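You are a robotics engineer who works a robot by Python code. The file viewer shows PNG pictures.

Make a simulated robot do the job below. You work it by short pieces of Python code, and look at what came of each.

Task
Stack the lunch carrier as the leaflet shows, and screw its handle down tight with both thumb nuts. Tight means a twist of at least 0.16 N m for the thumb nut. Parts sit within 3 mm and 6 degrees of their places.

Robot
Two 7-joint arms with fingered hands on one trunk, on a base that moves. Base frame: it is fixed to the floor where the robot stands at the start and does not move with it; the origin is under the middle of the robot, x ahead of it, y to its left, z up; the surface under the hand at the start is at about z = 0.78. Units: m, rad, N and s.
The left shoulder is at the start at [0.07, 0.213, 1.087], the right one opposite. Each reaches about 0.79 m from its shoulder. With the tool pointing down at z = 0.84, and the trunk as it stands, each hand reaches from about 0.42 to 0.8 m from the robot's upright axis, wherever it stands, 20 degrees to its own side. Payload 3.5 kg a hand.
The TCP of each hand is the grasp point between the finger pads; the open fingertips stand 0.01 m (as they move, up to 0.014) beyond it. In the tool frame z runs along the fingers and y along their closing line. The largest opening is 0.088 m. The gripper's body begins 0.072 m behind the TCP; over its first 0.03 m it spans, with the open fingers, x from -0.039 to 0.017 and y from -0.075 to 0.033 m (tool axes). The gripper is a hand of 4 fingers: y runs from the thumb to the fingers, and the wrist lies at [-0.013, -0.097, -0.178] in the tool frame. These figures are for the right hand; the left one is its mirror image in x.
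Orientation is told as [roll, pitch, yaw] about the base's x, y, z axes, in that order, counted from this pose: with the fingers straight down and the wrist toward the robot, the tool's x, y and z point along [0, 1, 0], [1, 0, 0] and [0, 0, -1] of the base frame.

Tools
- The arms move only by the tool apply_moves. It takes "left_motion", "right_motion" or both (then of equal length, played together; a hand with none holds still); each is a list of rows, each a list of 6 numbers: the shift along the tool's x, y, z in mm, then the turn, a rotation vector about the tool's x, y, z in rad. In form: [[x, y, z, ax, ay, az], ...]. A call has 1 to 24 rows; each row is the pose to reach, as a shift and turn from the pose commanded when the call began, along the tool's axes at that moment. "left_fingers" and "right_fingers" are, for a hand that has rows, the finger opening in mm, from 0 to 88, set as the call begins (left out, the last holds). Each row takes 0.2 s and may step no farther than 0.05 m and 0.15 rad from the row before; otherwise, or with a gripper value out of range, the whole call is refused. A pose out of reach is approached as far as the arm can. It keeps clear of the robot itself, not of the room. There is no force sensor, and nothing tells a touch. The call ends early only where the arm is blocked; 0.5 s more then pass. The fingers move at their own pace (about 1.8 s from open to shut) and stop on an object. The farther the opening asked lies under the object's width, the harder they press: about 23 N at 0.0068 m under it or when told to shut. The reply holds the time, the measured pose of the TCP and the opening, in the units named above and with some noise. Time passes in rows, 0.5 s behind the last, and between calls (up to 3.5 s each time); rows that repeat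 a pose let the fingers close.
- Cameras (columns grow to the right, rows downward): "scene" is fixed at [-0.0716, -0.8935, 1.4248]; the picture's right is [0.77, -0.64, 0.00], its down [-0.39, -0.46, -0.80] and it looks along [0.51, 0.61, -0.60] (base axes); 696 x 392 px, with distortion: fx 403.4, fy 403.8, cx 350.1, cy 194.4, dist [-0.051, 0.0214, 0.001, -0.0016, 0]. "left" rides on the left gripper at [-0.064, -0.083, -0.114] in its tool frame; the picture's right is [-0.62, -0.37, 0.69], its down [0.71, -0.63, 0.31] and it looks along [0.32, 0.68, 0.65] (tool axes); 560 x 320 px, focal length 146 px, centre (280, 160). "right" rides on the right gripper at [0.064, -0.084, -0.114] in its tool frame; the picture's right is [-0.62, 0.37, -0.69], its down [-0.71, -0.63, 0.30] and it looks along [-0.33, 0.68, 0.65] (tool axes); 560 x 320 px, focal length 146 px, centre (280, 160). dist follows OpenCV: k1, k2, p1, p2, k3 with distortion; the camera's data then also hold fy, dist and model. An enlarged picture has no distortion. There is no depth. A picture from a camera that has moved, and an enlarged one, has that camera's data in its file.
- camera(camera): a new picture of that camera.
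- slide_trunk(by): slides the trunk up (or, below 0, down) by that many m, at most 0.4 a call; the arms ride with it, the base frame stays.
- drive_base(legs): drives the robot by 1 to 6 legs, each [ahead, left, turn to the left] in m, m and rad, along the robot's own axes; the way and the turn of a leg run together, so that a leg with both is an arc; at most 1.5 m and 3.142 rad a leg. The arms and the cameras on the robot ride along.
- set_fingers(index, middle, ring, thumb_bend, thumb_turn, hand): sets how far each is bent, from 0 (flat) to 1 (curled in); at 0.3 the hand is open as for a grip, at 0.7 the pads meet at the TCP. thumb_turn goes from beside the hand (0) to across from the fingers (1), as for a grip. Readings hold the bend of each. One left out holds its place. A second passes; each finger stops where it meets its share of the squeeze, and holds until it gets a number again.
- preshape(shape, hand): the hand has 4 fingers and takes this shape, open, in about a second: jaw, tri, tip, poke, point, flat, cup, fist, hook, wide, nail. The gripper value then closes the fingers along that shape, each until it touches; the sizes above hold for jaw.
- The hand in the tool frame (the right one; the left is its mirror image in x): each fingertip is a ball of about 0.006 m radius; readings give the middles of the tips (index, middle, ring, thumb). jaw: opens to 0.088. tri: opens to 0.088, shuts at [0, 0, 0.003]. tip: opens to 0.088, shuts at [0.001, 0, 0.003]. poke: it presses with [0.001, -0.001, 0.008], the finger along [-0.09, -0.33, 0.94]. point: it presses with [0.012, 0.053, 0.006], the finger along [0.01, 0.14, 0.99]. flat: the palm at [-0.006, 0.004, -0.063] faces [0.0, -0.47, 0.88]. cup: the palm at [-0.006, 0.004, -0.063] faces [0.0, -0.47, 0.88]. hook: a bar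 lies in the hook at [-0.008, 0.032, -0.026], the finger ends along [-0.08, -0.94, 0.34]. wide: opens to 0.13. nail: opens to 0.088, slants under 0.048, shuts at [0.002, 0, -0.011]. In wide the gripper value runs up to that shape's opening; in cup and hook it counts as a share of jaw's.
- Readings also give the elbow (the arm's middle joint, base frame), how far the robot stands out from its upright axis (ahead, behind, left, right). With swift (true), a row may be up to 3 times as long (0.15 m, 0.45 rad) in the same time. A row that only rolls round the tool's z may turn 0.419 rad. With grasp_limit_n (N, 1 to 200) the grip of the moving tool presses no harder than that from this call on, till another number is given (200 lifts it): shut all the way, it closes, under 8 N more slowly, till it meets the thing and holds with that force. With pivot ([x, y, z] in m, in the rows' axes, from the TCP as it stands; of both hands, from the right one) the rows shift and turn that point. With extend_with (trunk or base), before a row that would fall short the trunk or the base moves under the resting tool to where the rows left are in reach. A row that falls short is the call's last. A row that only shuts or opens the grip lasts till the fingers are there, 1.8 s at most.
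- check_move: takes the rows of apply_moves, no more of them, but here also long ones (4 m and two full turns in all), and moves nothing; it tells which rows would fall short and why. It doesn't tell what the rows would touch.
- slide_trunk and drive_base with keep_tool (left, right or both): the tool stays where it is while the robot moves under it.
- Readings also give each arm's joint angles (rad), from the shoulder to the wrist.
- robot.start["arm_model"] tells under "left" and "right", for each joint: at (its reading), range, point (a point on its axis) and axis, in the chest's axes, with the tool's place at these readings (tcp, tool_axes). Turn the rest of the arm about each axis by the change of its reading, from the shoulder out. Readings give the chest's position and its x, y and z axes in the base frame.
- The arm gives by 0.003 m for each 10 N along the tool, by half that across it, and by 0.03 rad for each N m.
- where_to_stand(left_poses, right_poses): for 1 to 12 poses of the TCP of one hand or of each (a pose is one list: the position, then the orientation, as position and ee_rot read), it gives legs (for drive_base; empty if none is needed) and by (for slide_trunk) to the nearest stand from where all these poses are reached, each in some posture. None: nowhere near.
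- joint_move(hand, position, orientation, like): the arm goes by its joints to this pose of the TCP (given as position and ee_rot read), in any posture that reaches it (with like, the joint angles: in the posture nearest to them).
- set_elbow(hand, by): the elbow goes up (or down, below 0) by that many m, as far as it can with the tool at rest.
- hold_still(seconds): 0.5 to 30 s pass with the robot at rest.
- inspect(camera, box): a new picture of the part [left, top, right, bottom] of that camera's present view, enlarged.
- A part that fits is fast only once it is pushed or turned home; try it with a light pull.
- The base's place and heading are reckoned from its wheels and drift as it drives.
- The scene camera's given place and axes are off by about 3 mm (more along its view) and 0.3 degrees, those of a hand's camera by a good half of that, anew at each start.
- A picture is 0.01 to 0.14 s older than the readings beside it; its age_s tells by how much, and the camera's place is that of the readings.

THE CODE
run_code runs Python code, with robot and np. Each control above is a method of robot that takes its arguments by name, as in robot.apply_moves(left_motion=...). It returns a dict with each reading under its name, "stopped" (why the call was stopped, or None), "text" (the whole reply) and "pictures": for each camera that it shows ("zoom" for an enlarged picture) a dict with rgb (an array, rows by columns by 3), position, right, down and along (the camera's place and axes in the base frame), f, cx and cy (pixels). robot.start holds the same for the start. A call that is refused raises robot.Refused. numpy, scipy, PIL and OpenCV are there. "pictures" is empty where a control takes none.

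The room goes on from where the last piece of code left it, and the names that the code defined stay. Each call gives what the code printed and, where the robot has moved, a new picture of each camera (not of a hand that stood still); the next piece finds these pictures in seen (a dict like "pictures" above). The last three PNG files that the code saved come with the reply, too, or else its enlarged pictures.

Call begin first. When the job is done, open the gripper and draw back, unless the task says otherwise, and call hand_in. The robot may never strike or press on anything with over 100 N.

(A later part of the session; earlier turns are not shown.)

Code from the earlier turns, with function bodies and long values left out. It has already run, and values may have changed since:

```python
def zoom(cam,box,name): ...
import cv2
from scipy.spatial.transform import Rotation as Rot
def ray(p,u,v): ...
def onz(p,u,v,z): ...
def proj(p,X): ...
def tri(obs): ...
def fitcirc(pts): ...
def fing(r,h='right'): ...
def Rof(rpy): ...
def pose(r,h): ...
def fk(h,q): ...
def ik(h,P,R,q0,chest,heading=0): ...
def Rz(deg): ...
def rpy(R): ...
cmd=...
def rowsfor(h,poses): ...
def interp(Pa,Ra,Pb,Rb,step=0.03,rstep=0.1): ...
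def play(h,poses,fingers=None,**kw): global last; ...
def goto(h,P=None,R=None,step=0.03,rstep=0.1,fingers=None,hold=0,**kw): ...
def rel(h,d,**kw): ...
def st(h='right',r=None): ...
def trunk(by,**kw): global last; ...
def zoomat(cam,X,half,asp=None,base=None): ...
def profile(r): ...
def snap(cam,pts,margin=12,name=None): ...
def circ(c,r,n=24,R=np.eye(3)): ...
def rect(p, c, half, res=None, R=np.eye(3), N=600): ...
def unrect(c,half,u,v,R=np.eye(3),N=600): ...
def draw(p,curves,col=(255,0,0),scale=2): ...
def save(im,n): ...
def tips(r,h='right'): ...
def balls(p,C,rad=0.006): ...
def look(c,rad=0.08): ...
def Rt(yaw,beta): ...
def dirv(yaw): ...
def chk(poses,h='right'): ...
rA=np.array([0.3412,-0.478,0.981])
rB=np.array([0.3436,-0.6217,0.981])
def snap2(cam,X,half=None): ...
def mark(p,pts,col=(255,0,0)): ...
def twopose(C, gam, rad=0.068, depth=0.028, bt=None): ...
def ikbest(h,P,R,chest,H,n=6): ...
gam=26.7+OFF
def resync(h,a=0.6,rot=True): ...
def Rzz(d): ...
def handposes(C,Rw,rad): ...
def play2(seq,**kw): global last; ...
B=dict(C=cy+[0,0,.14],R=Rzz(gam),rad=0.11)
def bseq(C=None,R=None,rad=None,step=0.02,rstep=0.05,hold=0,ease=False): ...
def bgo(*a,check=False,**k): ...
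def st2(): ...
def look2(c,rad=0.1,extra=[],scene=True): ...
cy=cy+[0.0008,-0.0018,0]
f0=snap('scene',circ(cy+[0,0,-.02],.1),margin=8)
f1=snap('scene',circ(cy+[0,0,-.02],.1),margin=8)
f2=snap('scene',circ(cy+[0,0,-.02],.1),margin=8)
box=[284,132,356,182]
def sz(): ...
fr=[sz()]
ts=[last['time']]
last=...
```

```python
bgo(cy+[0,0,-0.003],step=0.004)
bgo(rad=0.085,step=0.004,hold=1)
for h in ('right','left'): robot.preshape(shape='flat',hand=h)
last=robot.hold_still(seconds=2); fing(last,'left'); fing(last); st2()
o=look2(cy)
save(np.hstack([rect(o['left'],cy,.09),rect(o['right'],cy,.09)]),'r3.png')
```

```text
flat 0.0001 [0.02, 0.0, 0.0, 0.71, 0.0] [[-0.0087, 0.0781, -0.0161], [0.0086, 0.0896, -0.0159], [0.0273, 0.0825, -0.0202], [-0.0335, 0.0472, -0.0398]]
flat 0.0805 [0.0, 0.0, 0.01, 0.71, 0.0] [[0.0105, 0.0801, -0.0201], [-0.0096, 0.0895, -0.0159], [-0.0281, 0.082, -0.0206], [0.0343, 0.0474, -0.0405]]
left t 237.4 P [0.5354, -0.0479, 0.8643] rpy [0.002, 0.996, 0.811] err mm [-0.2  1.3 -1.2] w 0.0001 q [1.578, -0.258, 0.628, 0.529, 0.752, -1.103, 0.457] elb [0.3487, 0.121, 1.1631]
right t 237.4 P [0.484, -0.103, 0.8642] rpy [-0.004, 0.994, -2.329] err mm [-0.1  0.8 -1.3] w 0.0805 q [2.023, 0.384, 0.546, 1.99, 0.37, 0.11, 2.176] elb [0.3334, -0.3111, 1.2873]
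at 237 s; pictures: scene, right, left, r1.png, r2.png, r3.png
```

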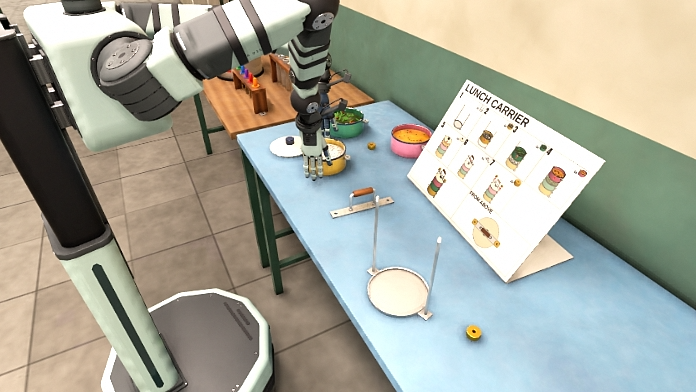

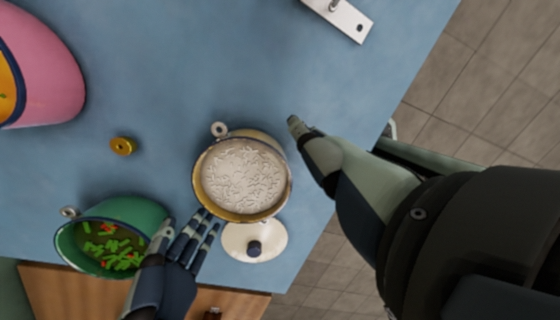

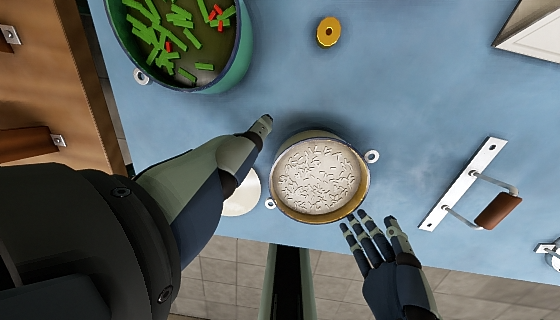

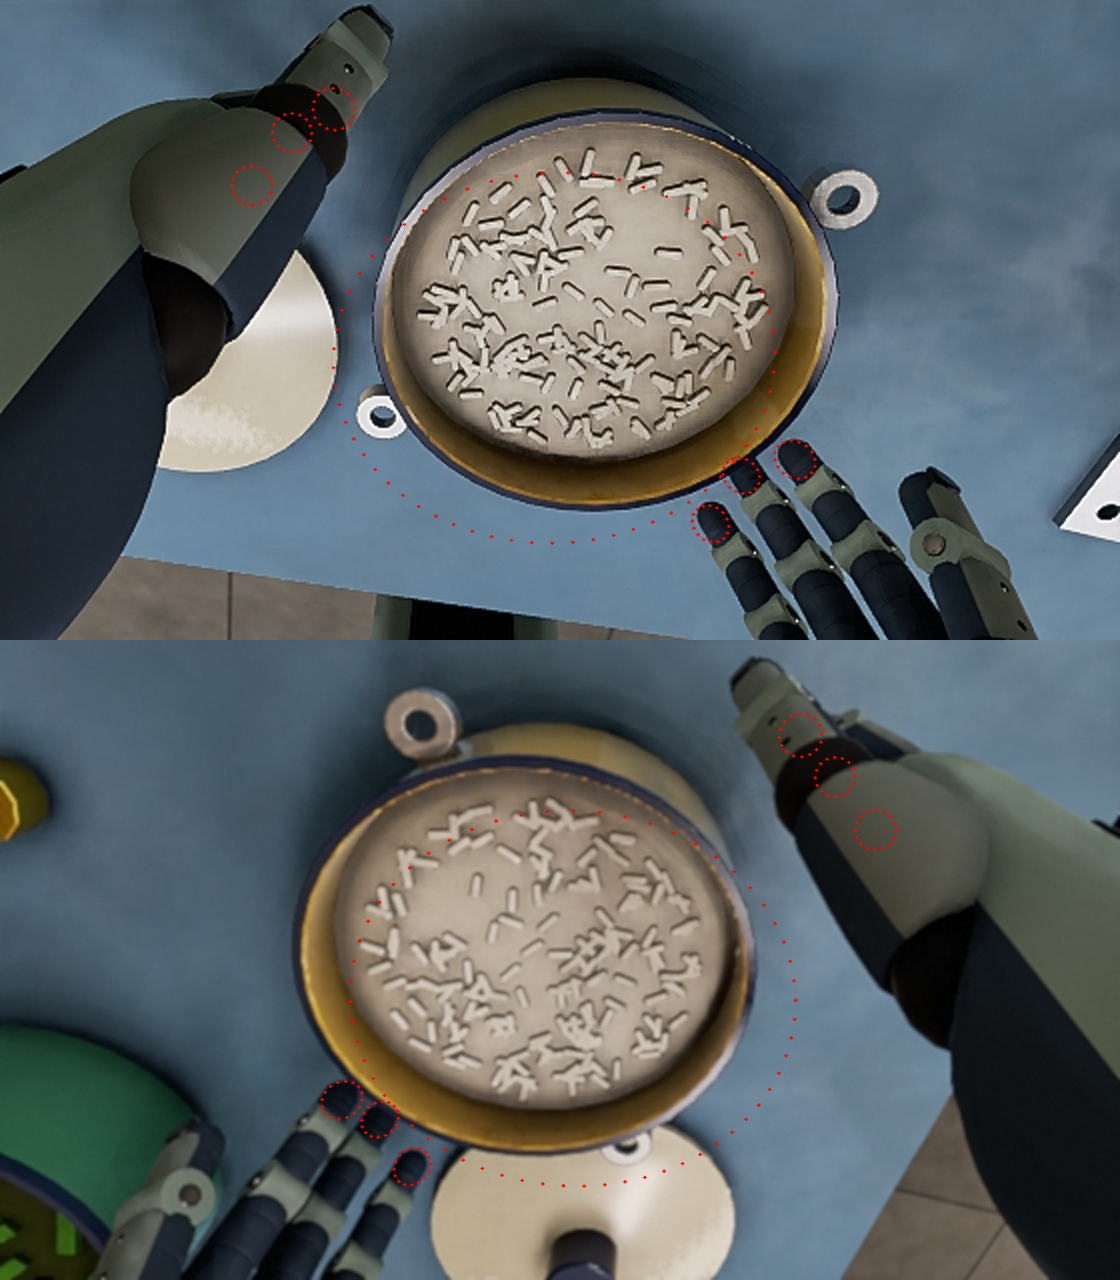

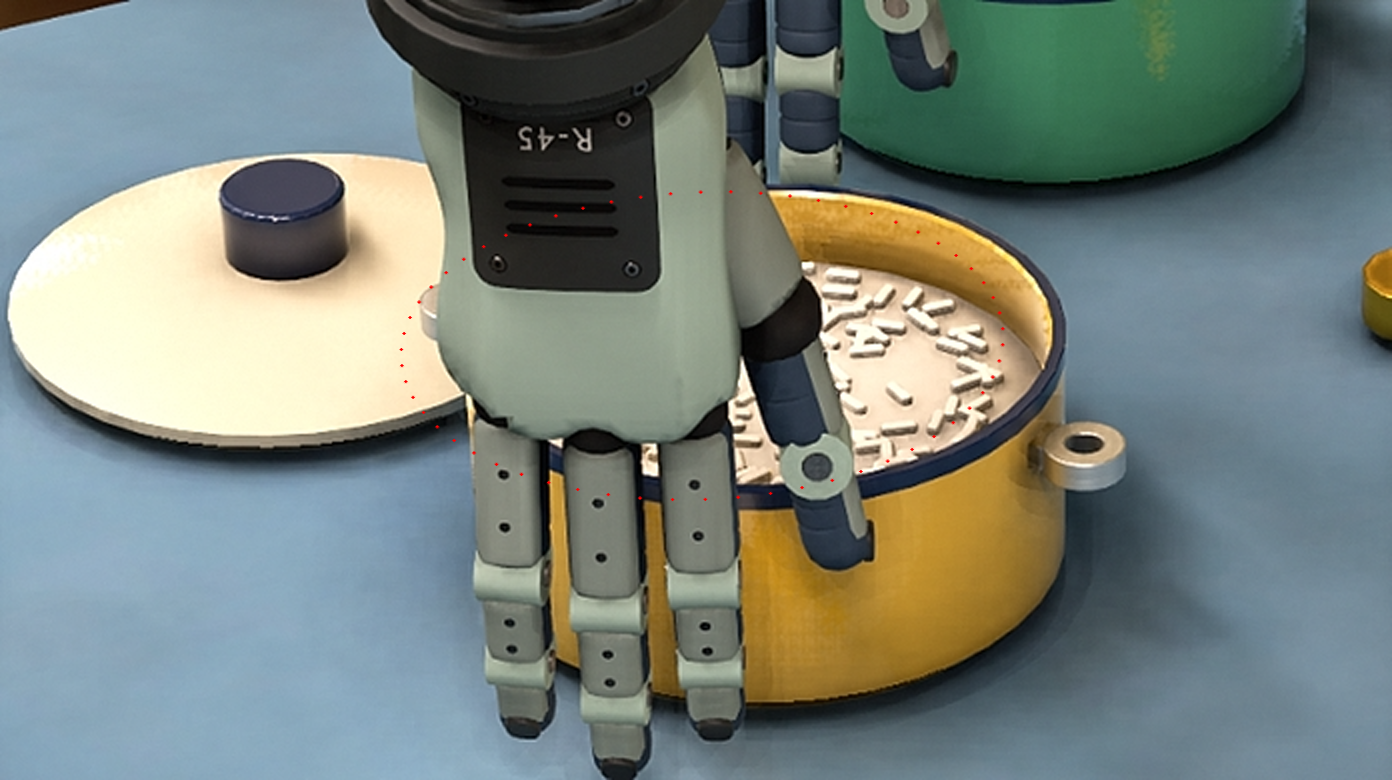

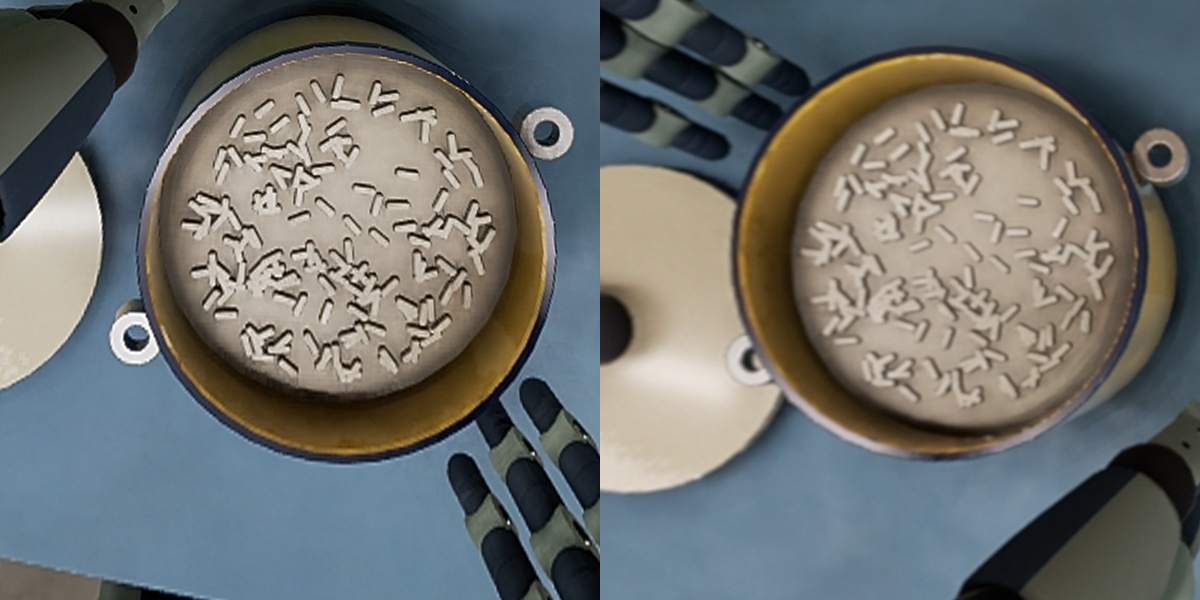

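```python
cy=np.array([0.5174,-0.0833,0.8335])
TIP=np.array([0.0093,0.0895,-0.0159]); BT=-60; DEPTH=0.024
def twopose(C,gam,rad=0.068):
    out={}
    for h,az,s in (('left',gam,1),('right',gam+180,-1)):
        R=Rt(az,BT); out[h]=(np.array(C)+rad*dirv(az)-[0,0,DEPTH]-R@(TIP*[s,1,1]),R)
    return out
def bset(C,R,rad,step=0.01):
    t=handposes(C,R,rad); n=max(len(interp(*cmd[h],*t[h],step,0.05)) for h in cmd)
    seq=[]
    for k in range(1,n+1):
        s=k/n; seq.append({h:(cmd[h][0]+(t[h][0]-cmd[h][0])*s,cmd[h][1]@Rot.from_rotvec(s*Rot.from_matrix(cmd[h][1].T@t[h][1]).as_rotvec()).as_matrix()) for h in cmd})
    play2(seq); B.update(C=np.array(C,float),R=R,rad=rad)
bset(cy,Rzz(gam),0.085)
bgo(rad=0.071,step=0.005,hold=2); st2()
o=look2(cy,scene=False)
bgo(rad=0.059,step=0.002,hold=2); st2(); fing(last,'left'); fing(last)
box=[288,132,360,182]
def liftwatch(dz=0.010,dts=(0.5,2,3,6)):
    global last
    fr=[sz()]; ts=[last['time']]
    bgo(B['C']+[0,0,dz],step=0.004); st2(); fing(last,'left'); fing(last)
    fr.append(sz()); ts.append(last['time'])
    for dt in dts:
        last=robot.hold_still(seconds=dt); fr.append(sz()); ts.append(last['time'])
    st2(); fing(last,'left'); fing(last); print(ts)
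    save(np.vstack([np.hstack(fr[i:i+2]) for i in (0,2,4)]),'r3.png')
liftwatch()
```

```text
left t 240.2 P [0.5317, -0.0804, 0.8794] rpy [0.007, 1.044, 0.822] err mm [-1.   0.2  0.3] w 0.0001 q [1.592, -0.3, 0.548, 0.518, 0.511, -1.201, 0.707] elb [0.3489, 0.11, 1.169]
right t 240.2 P [0.5156, -0.0975, 0.8783] rpy [-0.008, 1.043, -2.331] err mm [-0.   1.3 -0.8] w 0.0805 q [2.025, 0.391, 0.56, 1.902, 0.339, 0.049, 2.142] elb [0.3325, -0.3108, 1.2891]
left t 242.3 P [0.5261, -0.088, 0.8799] rpy [0.006, 1.034, 0.823] err mm [1.6 1.3 0.8] w 0.0806 q [1.616, -0.3, 0.586, 0.576, 0.55, -1.15, 0.7] elb [0.3463, 0.1072, 1.1735]
right t 242.3 P [0.5212, -0.0906, 0.8765] rpy [-0.006, 1.027, -2.329] err mm [-2.6 -0.6 -2.6] w 0.0 q [2.014, 0.36, 0.572, 1.862, 0.356, 0.017, 2.155] elb [0.3359, -0.3033, 1.2851]
flat 0.0806 [0.01, 0.0, 0.0, 0.71, 0.0] [[-0.0099, 0.08, -0.0214], [0.0089, 0.092, -0.0175], [0.0272, 0.0833, -0.0207], [-0.0335, 0.0472, -0.0398]]
flat 0.0 [0.0, 0.0, 0.0, 0.71, 0.0] [[0.0102, 0.0811, -0.0211], [-0.0088, 0.0903, -0.0176], [-0.0282, 0.0838, -0.0206], [0.0343, 0.0474, -0.0405]]
left t 243.4 P [0.5272, -0.0866, 0.8888] rpy [0.007, 1.029, 0.822] err mm [ 2.7  2.7 -0.3] w 0.0002 q [1.651, -0.288, 0.607, 0.613, 0.569, -1.141, 0.693] elb [0.3516, 0.1127, 1.1841]
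right t 243.4 P [0.5213, -0.0925, 0.887] rpy [-0.006, 1.027, -2.328] err mm [-2.5 -2.5 -2.1] w 0.0 q [2.04, 0.367, 0.576, 1.881, 0.367, 0.007, 2.162] elb [0.3308, -0.305, 1.2925]
flat 0.0002 [0.0, 0.0, 0.01, 0.71, 0.0] [[-0.011, 0.0816, -0.0202], [0.0084, 0.0898, -0.0177], [0.0267, 0.0822, -0.0202], [-0.0335, 0.0472, -0.0398]]
flat 0.0 [0.0, 0.0, 0.0, 0.71, 0.0] [[0.0102, 0.0811, -0.0211], [-0.0097, 0.0901, -0.0163], [-0.0279, 0.0829, -0.0196], [0.0343, 0.0474, -0.0405]]
left t 255.1 P [0.5287, -0.0865, 0.8897] rpy [0.004, 1.026, 0.822] err mm [4.2 2.8 0.6] w 0.0002 q [1.653, -0.29, 0.606, 0.614, 0.569, -1.14, 0.693] elb [0.3516, 0.1127, 1.1841]
right t 255.1 P [0.5203, -0.0926, 0.8848] rpy [-0.008, 1.021, -2.33] err mm [-3.5 -2.6 -4.3] w 0.0 q [2.04, 0.365, 0.576, 1.88, 0.368, 0.005, 2.164] elb [0.3338, -0.3041, 1.2926]
flat 0.0002 [0.0, 0.0, 0.0, 0.71, 0.0] [[-0.0096, 0.081, -0.0202], [0.0086, 0.0901, -0.0163], [0.0277, 0.083, -0.0216], [-0.0335, 0.0472, -0.0398]]
flat 0.0 [0.0, 0.0, 0.0, 0.71, 0.0] [[0.0103, 0.0817, -0.0222], [-0.0087, 0.0889, -0.016], [-0.0282, 0.0819, -0.0211], [0.0343, 0.0474, -0.0405]]
[242.3, 243.4, 243.9, 245.9, 248.9, 255.1]
at 255 s; pictures: scene, right, left, r1.png, r3.png
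```

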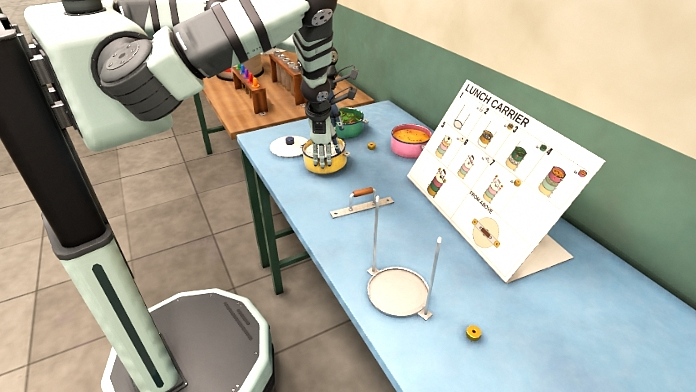

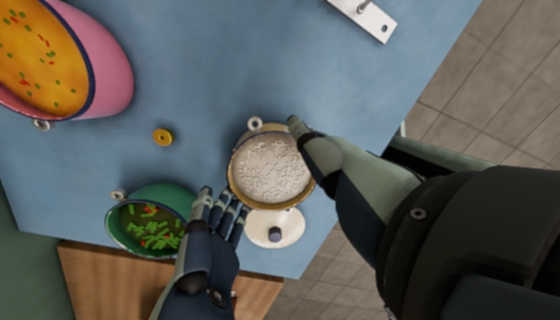

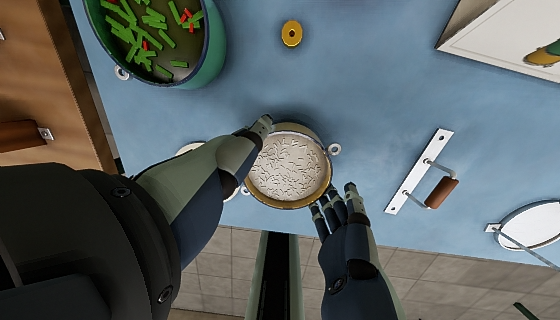

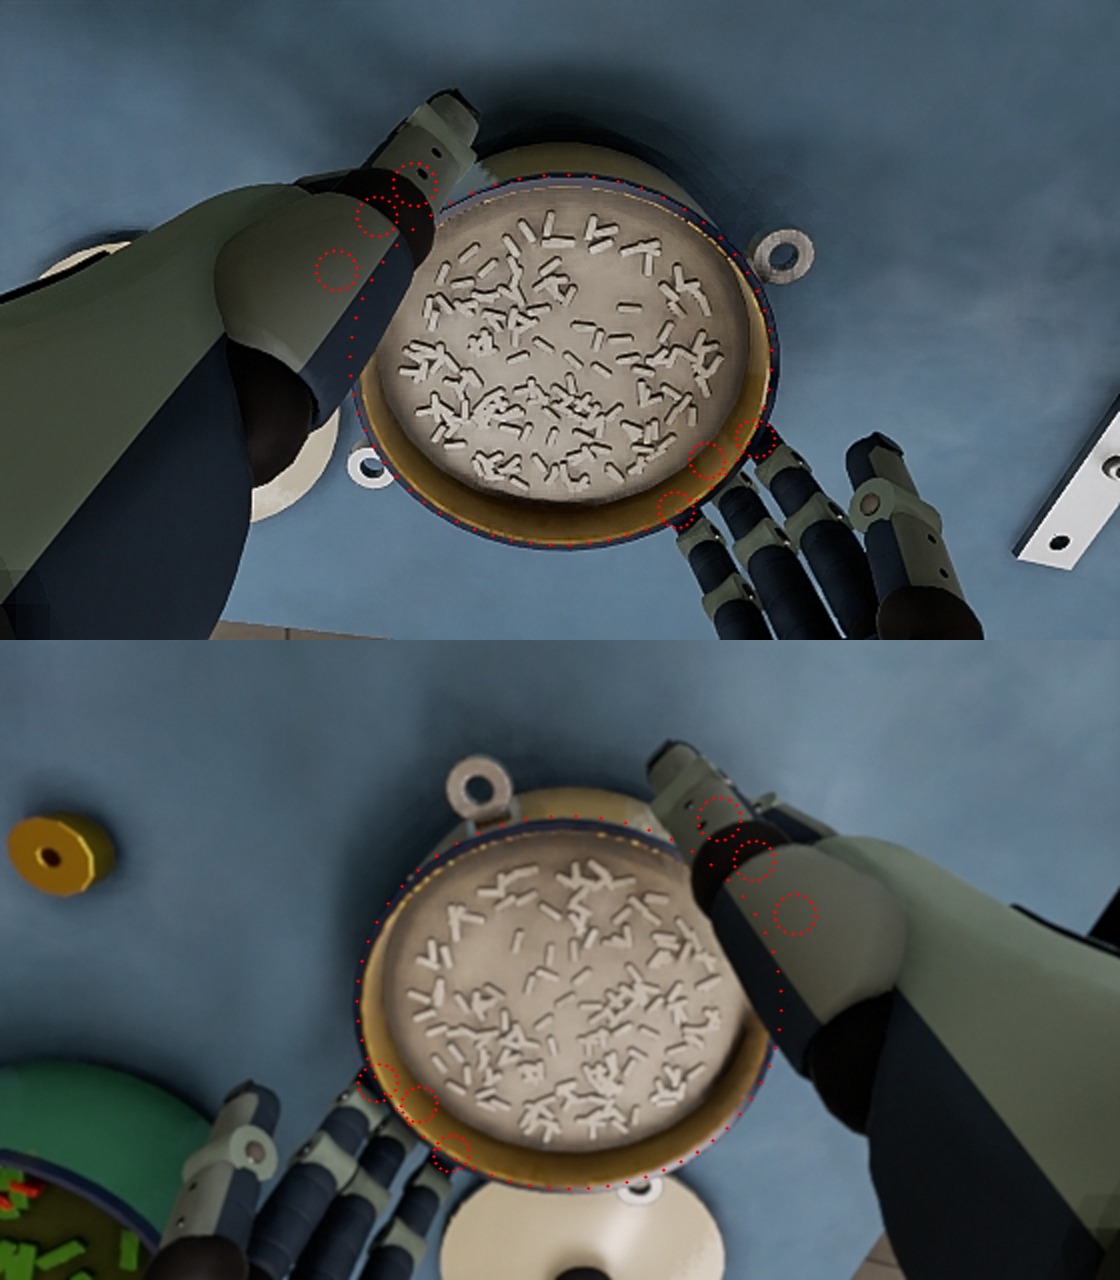

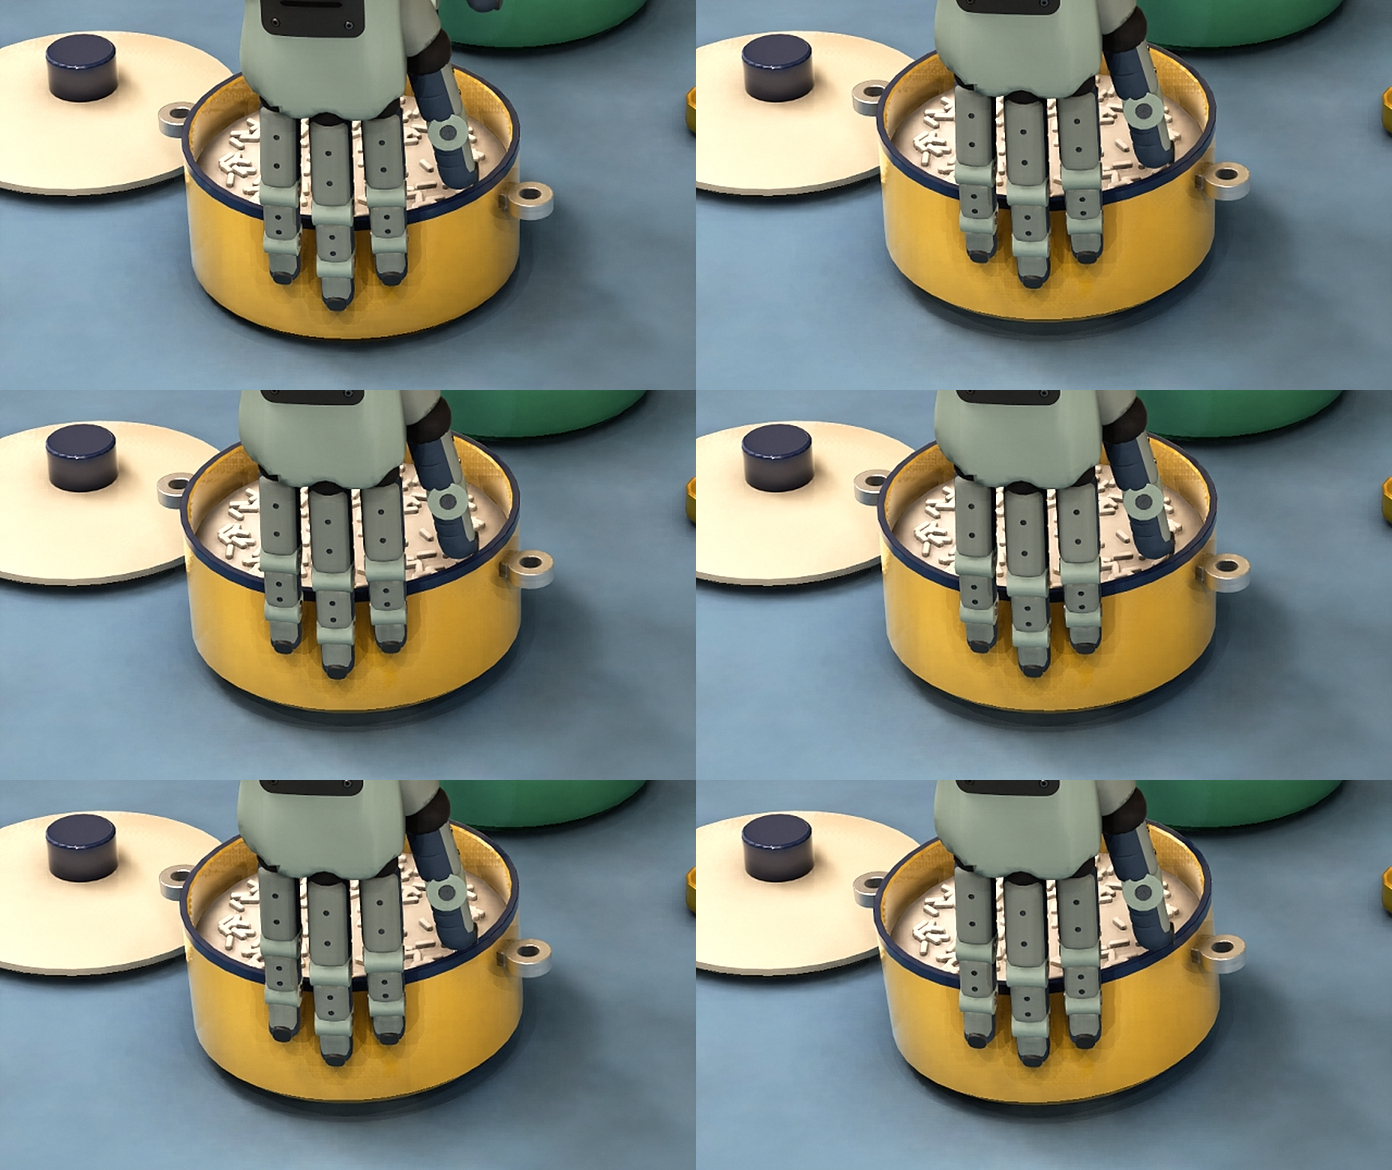

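```python
def track(ref,im,u,v,hw=22,s=25):
    g=lambda a: cv2.cvtColor(a,cv2.COLOR_RGB2GRAY).astype(np.float32)
    T=g(ref)[v-hw:v+hw+1,u-hw:u+hw+1]; y0=max(0,v-hw-s); x0=max(0,u-hw-s)
    M=cv2.matchTemplate(g(im)[y0:v+hw+s+1,x0:u+hw+s+1],T,cv2.TM_CCOEFF_NORMED)
    _,mx,_,(x,y)=cv2.minMaxLoc(M)
    def sub(a,b,c): return 0.5*(a-c)/(a-2*b+c)
    dx=sub(*M[y,x-1:x+2]) if 0<x<M.shape[1]-1 else 0; dy=sub(*M[y-1:y+2,x]) if 0<y<M.shape[0]-1 else 0
    return np.round([x+dx+x0-(u-hw),y+dy+y0-(v-hw),mx],2)
fr=[sz()]
bgo(rad=0.052,step=0.002,hold=1); st2(); fing(last,'left'); fing(last)
fr.append(sz()); t0=last['time']
for dt in (2,3,5,5):
    last=robot.hold_still(seconds=dt); fr.append(sz())
    print(round(last['time']-t0,1),'rear',track(fr[1],fr[-1],170,108,16),'front',track(fr[1],fr[-1],533,175),'hand',track(fr[1],fr[-1],335,160))
save(np.vstack([np.hstack(fr[i:i+2]) for i in (0,2,4)]),'r3.png')
```

```text
left t 256.6 P [0.5255, -0.0874, 0.8894] rpy [0.004, 1.013, 0.824] err mm [5.8 7.  0.3] w 0.0002 q [1.667, -0.286, 0.623, 0.648, 0.588, -1.107, 0.691] elb [0.351, 0.1134, 1.1891]
right t 256.6 P [0.5234, -0.0886, 0.8853] rpy [-0.008, 1.011, -2.329] err mm [-5.2 -3.7 -3.8] w 0.0806 q [2.039, 0.346, 0.585, 1.859, 0.382, -0.016, 2.176] elb [0.3335, -0.2987, 1.2903]
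flat 0.0002 [0.0, 0.0, 0.0, 0.71, 0.0] [[-0.01, 0.082, -0.022], [0.0097, 0.0911, -0.0186], [0.0282, 0.0839, -0.0221], [-0.0335, 0.0472, -0.0398]]
flat 0.0806 [0.0, 0.0, 0.0, 0.71, 0.0] [[0.0098, 0.0802, -0.0223], [-0.0094, 0.0915, -0.0183], [-0.0276, 0.0834, -0.0221], [0.0343, 0.0474, -0.0405]]
2.0 rear [ 0.37 -1.68  0.97] front [ 0.81 -2.67  0.96] hand [1.29 4.21 0.91]
5.0 rear [ 2.83 -8.1   0.96] front [3.01 7.01 0.97] hand [0.98 4.39 0.94]
10.0 rear [ 1.38 -1.61  0.96] front [1.29 2.1  0.98] hand [0.96 4.16 0.95]
15.0 rear [ 0.82 -2.69  0.98] front [0.99 1.78 0.98] hand [0.83 5.13 0.93]
at 272 s; pictures: scene, right, r3.png
```

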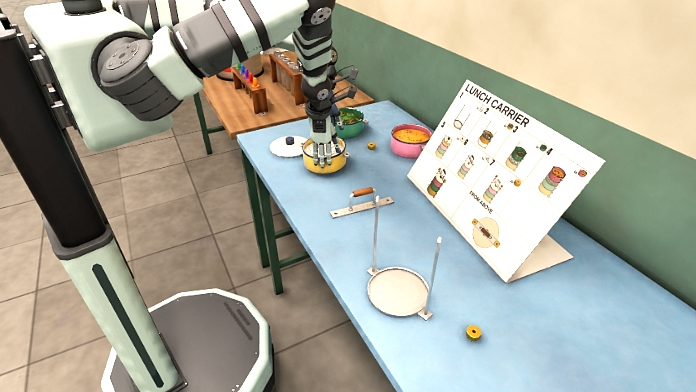

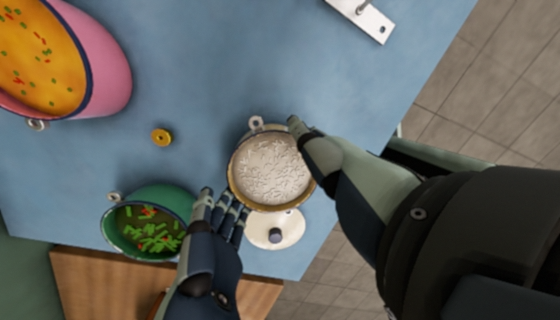

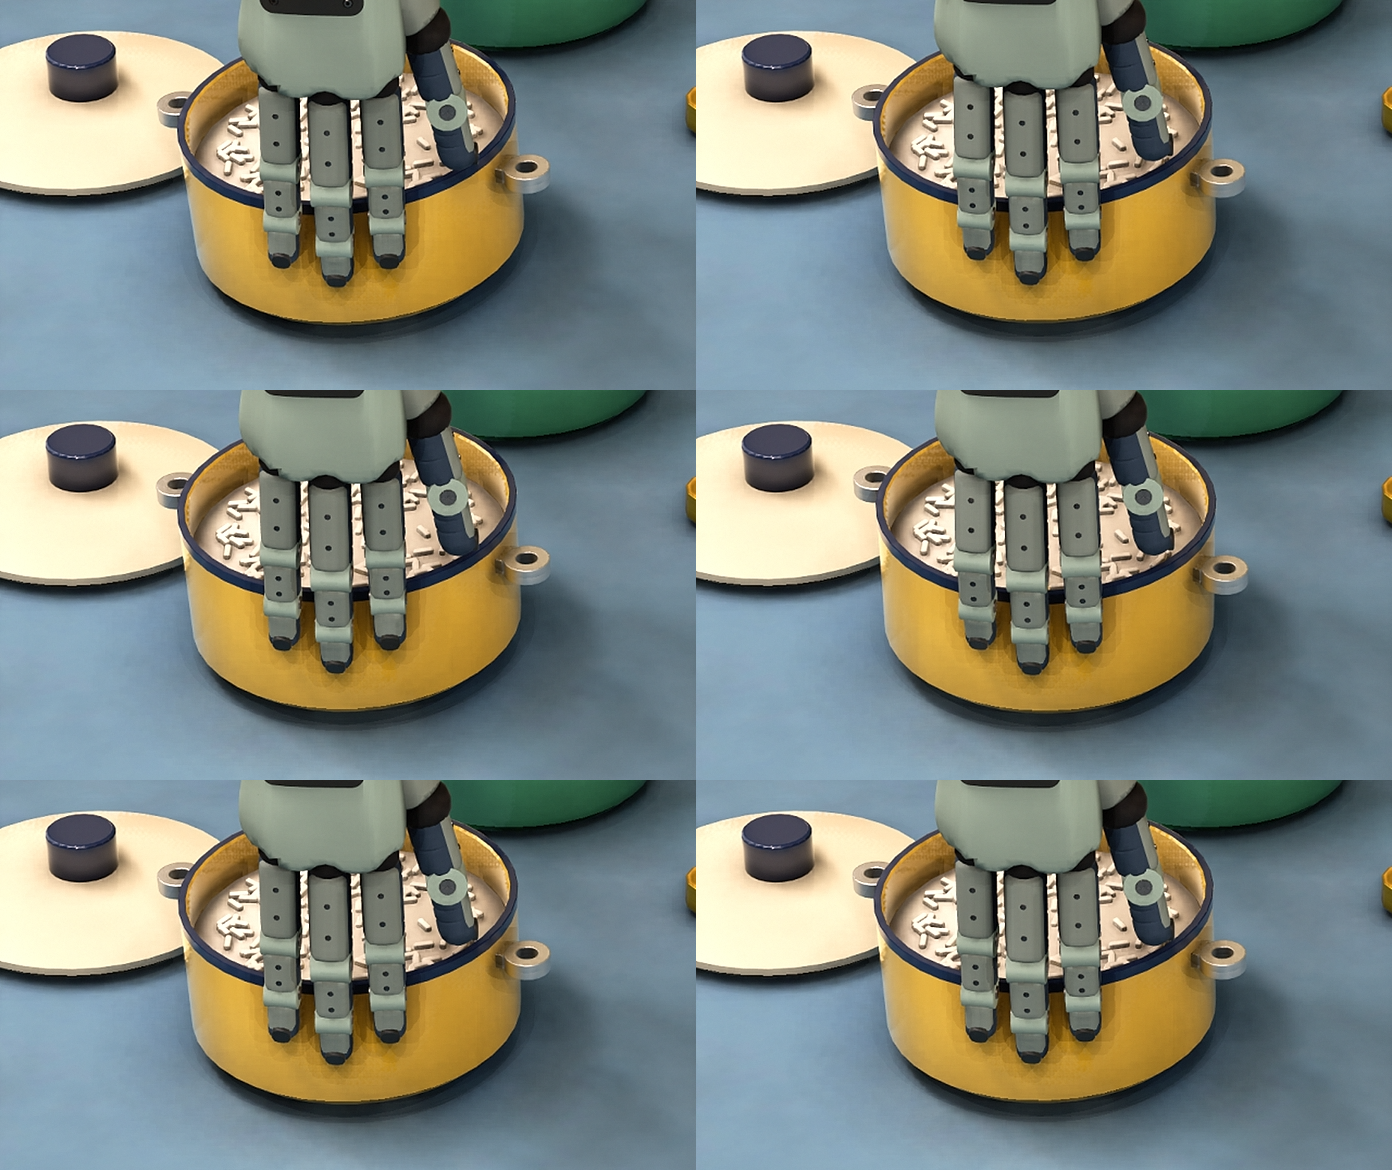

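```python
ref=fr[1]
for i in range(16):
    if i>=8: last=robot.hold_still(seconds=1.5)
    im=sz()
    print(last['time'],'rear',track(ref,im,170,108,16),'front',track(ref,im,533,175),'hand',track(ref,im,335,160))
st2()
```

```text
271.6 rear [ 0.82 -2.69  0.98] front [0.99 1.78 0.98] hand [0.83 5.13 0.93]
271.6 rear [ 0.82 -2.69  0.98] front [0.99 1.78 0.98] hand [0.83 5.13 0.93]
271.6 rear [ 0.82 -2.69  0.98] front [0.99 1.78 0.98] hand [0.83 5.13 0.93]
271.6 rear [ 0.82 -2.69  0.98] front [0.99 1.78 0.98] hand [0.83 5.13 0.93]
271.6 rear [ 0.82 -2.69  0.98] front [0.99 1.78 0.98] hand [0.83 5.13 0.93]
271.6 rear [ 0.82 -2.69  0.98] front [0.99 1.78 0.98] hand [0.83 5.13 0.93]
271.6 rear [ 0.82 -2.69  0.98] front [0.99 1.78 0.98] hand [0.83 5.13 0.93]
271.6 rear [ 0.82 -2.69  0.98] front [0.99 1.78 0.97] hand [0.83 5.13 0.93]
273.1 rear [ 3.37 -8.15  0.95] front [3.88 7.51 0.93] hand [1.8  5.39 0.93]
274.9 rear [ 2.67 -4.51  0.96] front [3.   2.61 0.95] hand [1.7  5.24 0.92]
276.4 rear [ 3.3  -7.42  0.94] front [ 2.67 10.05  0.96] hand [1.37 2.99 0.96]
277.9 rear [2.08 0.25 0.98] front [1.59 0.09 0.98] hand [1.75 3.85 0.94]
279.4 rear [ 1.92 -3.73  0.97] front [2.02 3.33 0.96] hand [1.28 5.69 0.92]
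280.9 rear [ 2.63 -5.76  0.97] front [1.95 5.36 0.95] hand [1.3  4.08 0.93]
282.4 rear [ 3.09 -5.01  0.97] front [2.59 8.28 0.96] hand [1.67 3.16 0.96]
283.9 rear [1.9  1.2  0.99] front [2.49 2.05 0.97] hand [2.49 6.24 0.88]
left t 283.9 P [0.5251, -0.0864, 0.8898] rpy [0.003, 1.005, 0.824] err mm [5.4 8.  0.7] w 0.0 q [1.67, -0.286, 0.618, 0.649, 0.59, -1.105, 0.689] elb [0.349, 0.1127, 1.191]
right t 283.9 P [0.5231, -0.0923, 0.8839] rpy [-0.006, 0.998, -2.328] err mm [-5.5 -7.4 -5.2] w 0.0001 q [2.039, 0.344, 0.581, 1.859, 0.387, -0.023, 2.176] elb [0.3338, -0.2946, 1.2912]
at 284 s; pictures: scene, right, 397_zoom.png, 399_zoom.png, 401_zoom.png
```

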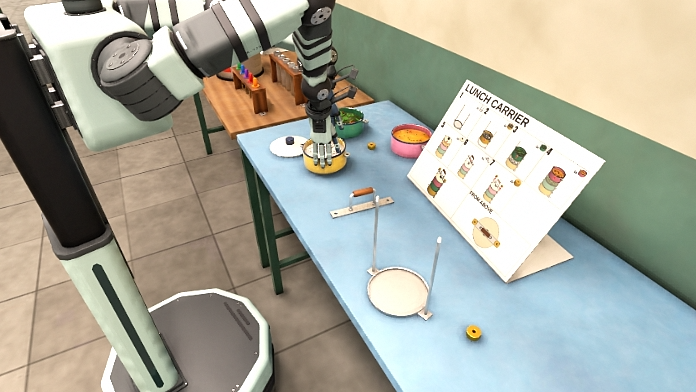

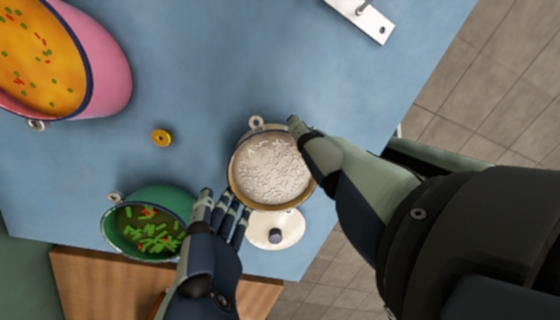

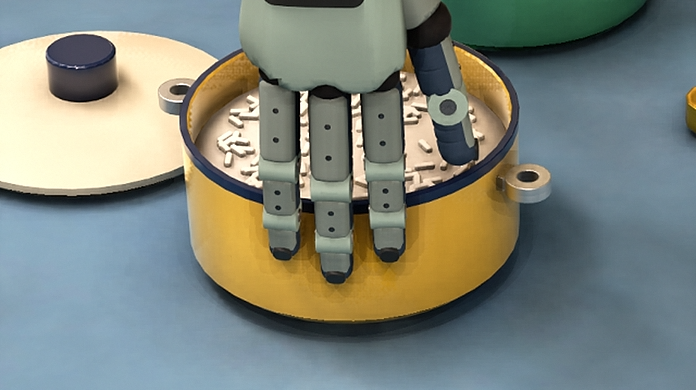

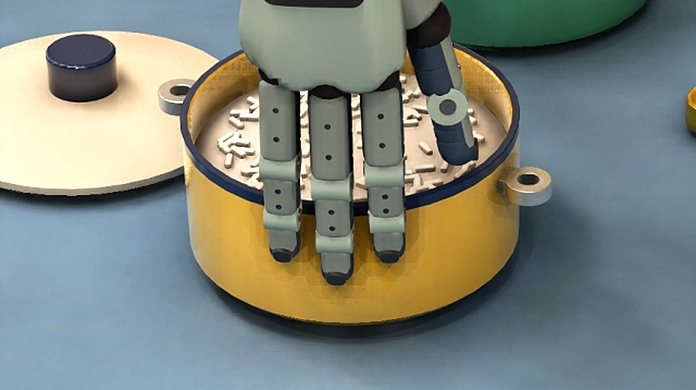

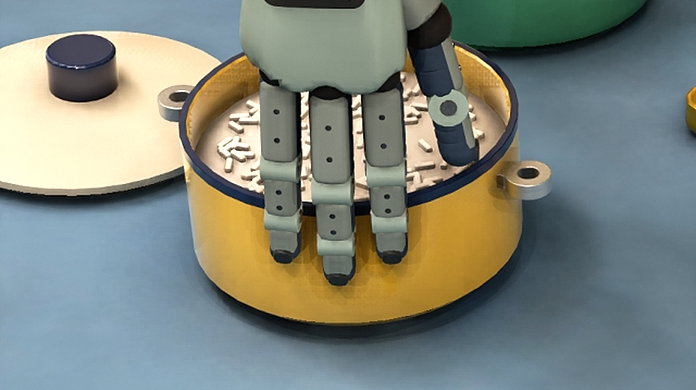

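```python
bgo(B['C']+[0,0,.05],rad=0.054,step=0.015,ease=True)
bgo([0.514,-0.016,1.06],Rzz(76),step=0.025,rstep=0.06,ease=True,check=True,hold=2); st2()
o=look2(B['C'],scene=False)
print(last['robot x, y, heading'],last['chest position'],last['stands out'])
```

```text
left t 289.0 P [0.5226, -0.0125, 1.1041] rpy [0.012, 1.012, 1.343] err mm [ 0.7 10.1 -1.5] w 0.0 q [2.189, 0.185, 1.049, 1.269, 0.988, -0.925, 1.047] elb [0.3223, 0.2418, 1.3462]
right t 289.0 P [0.5242, -0.0195, 1.101] rpy [-0.006, 1.01, -1.824] err mm [ 0.1 -5.6 -4.6] w 0.0804 q [2.457, 0.271, 0.716, 1.67, 0.438, -0.737, 1.88] elb [0.27, -0.2725, 1.3985]
[0.0022, -0.0007, -0.002] [0.0048, 0.0001, 1.186] [0.621, 0.265, 0.318, 0.345]
at 289 s; pictures: scene, right, left, r1.png
```

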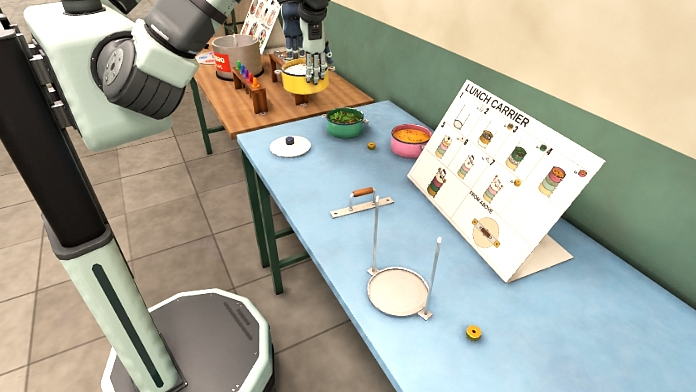

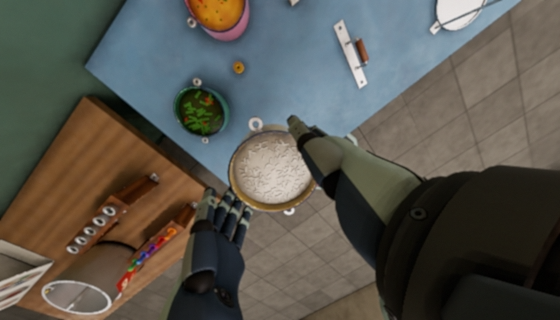

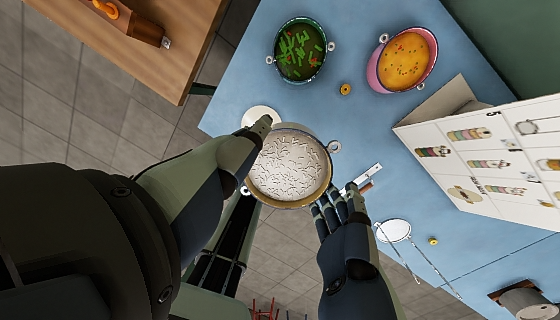

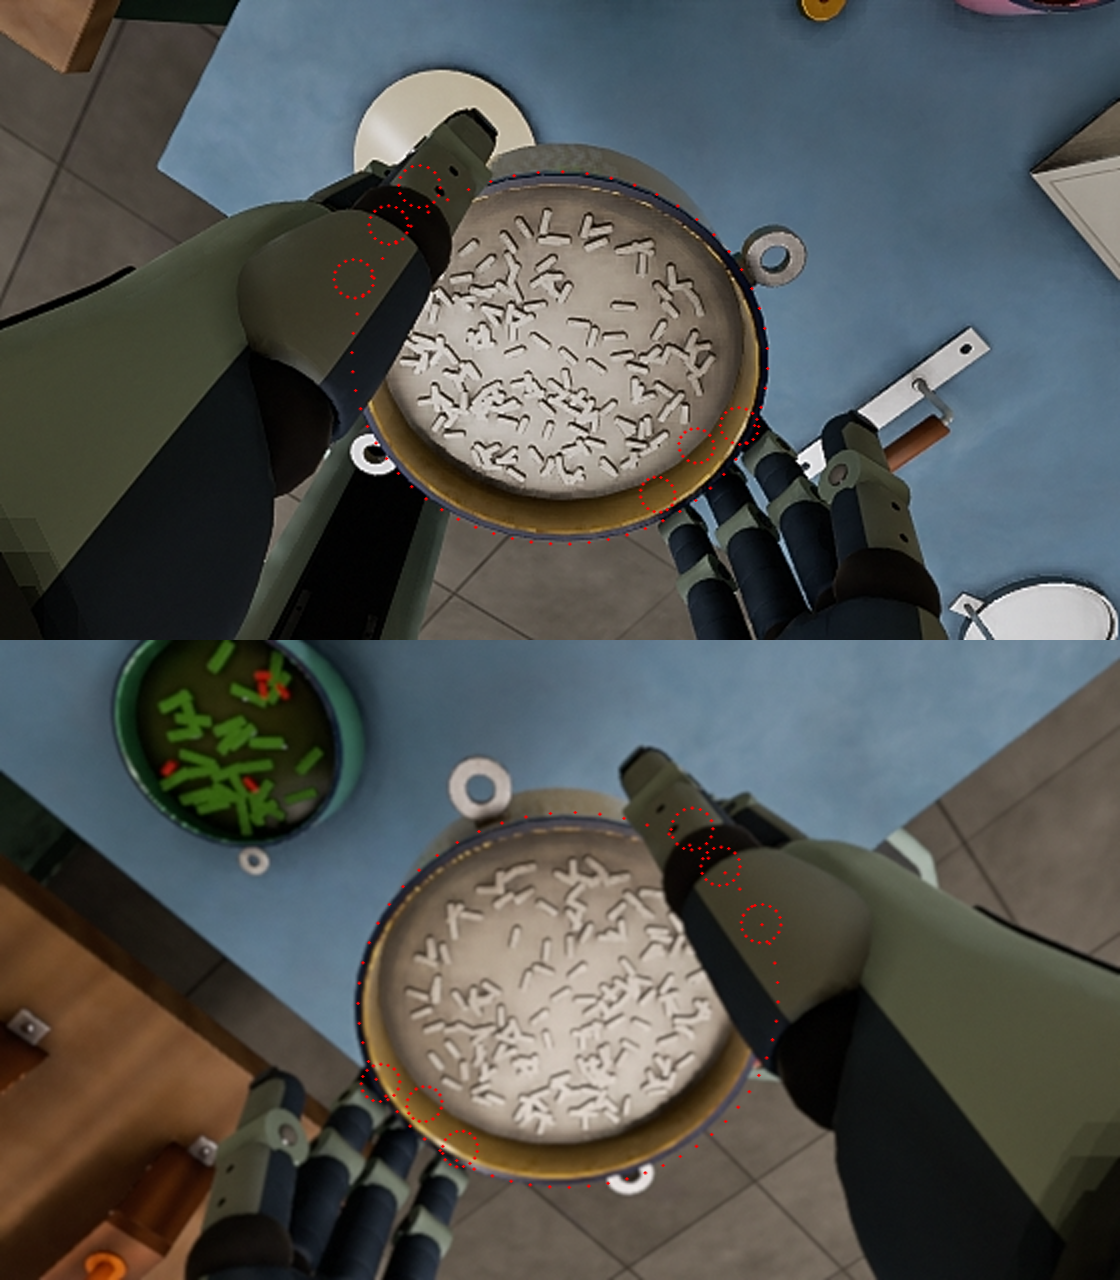

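```python
def drive(legs):
    global last
    x0,y0,h0=last['robot x, y, heading']
    last=robot.drive_base(legs=legs)
    x1,y1,h1=last['robot x, y, heading']
    Rd=Rot.from_euler('z',h1-h0).as_matrix()
    T=lambda P: Rd@(P-[x0,y0,0])+[x1,y1,0]
    for h in cmd: cmd[h]=[T(cmd[h][0]),Rd@cmd[h][1]]
    B['C']=T(B['C']); B['R']=Rd@B['R']
    print('drive',last['stopped'],last['robot x, y, heading'],'t',last['time'])
drive([[0.058,-0.119,0],[0,0,float(np.radians(-55))]])
last=robot.hold_still(seconds=1); st2(); print(B['C'],Rot.from_matrix(B['R']).as_euler('xyz',degrees=True))
o=look2(B['C'],rad=0.12,extra=[np.array([rA,rB])])
```

```text
drive None [0.0565, -0.1237, -0.942] t 293.3
left t 294.3 P [0.3605, -0.5532, 1.1026] rpy [0.009, 0.989, 0.402] err mm [15.2  3.1 -3. ] w 0.0 q [2.201, 0.178, 1.031, 1.269, 0.997, -0.927, 1.038] elb [0.4413, -0.2386, 1.3469]
right t 294.3 P [0.3475, -0.5613, 1.0997] rpy [-0.012, 0.989, -2.77] err mm [-6.2 -8.4 -5.9] w 0.0001 q [2.463, 0.262, 0.703, 1.669, 0.449, -0.752, 1.873] elb [0.0011, -0.5017, 1.3978]
[ 0.346 -0.546  1.06 ] [ 0.     0.    22.142]
at 295 s; pictures: scene, right, left, r1.png, r2.png
```

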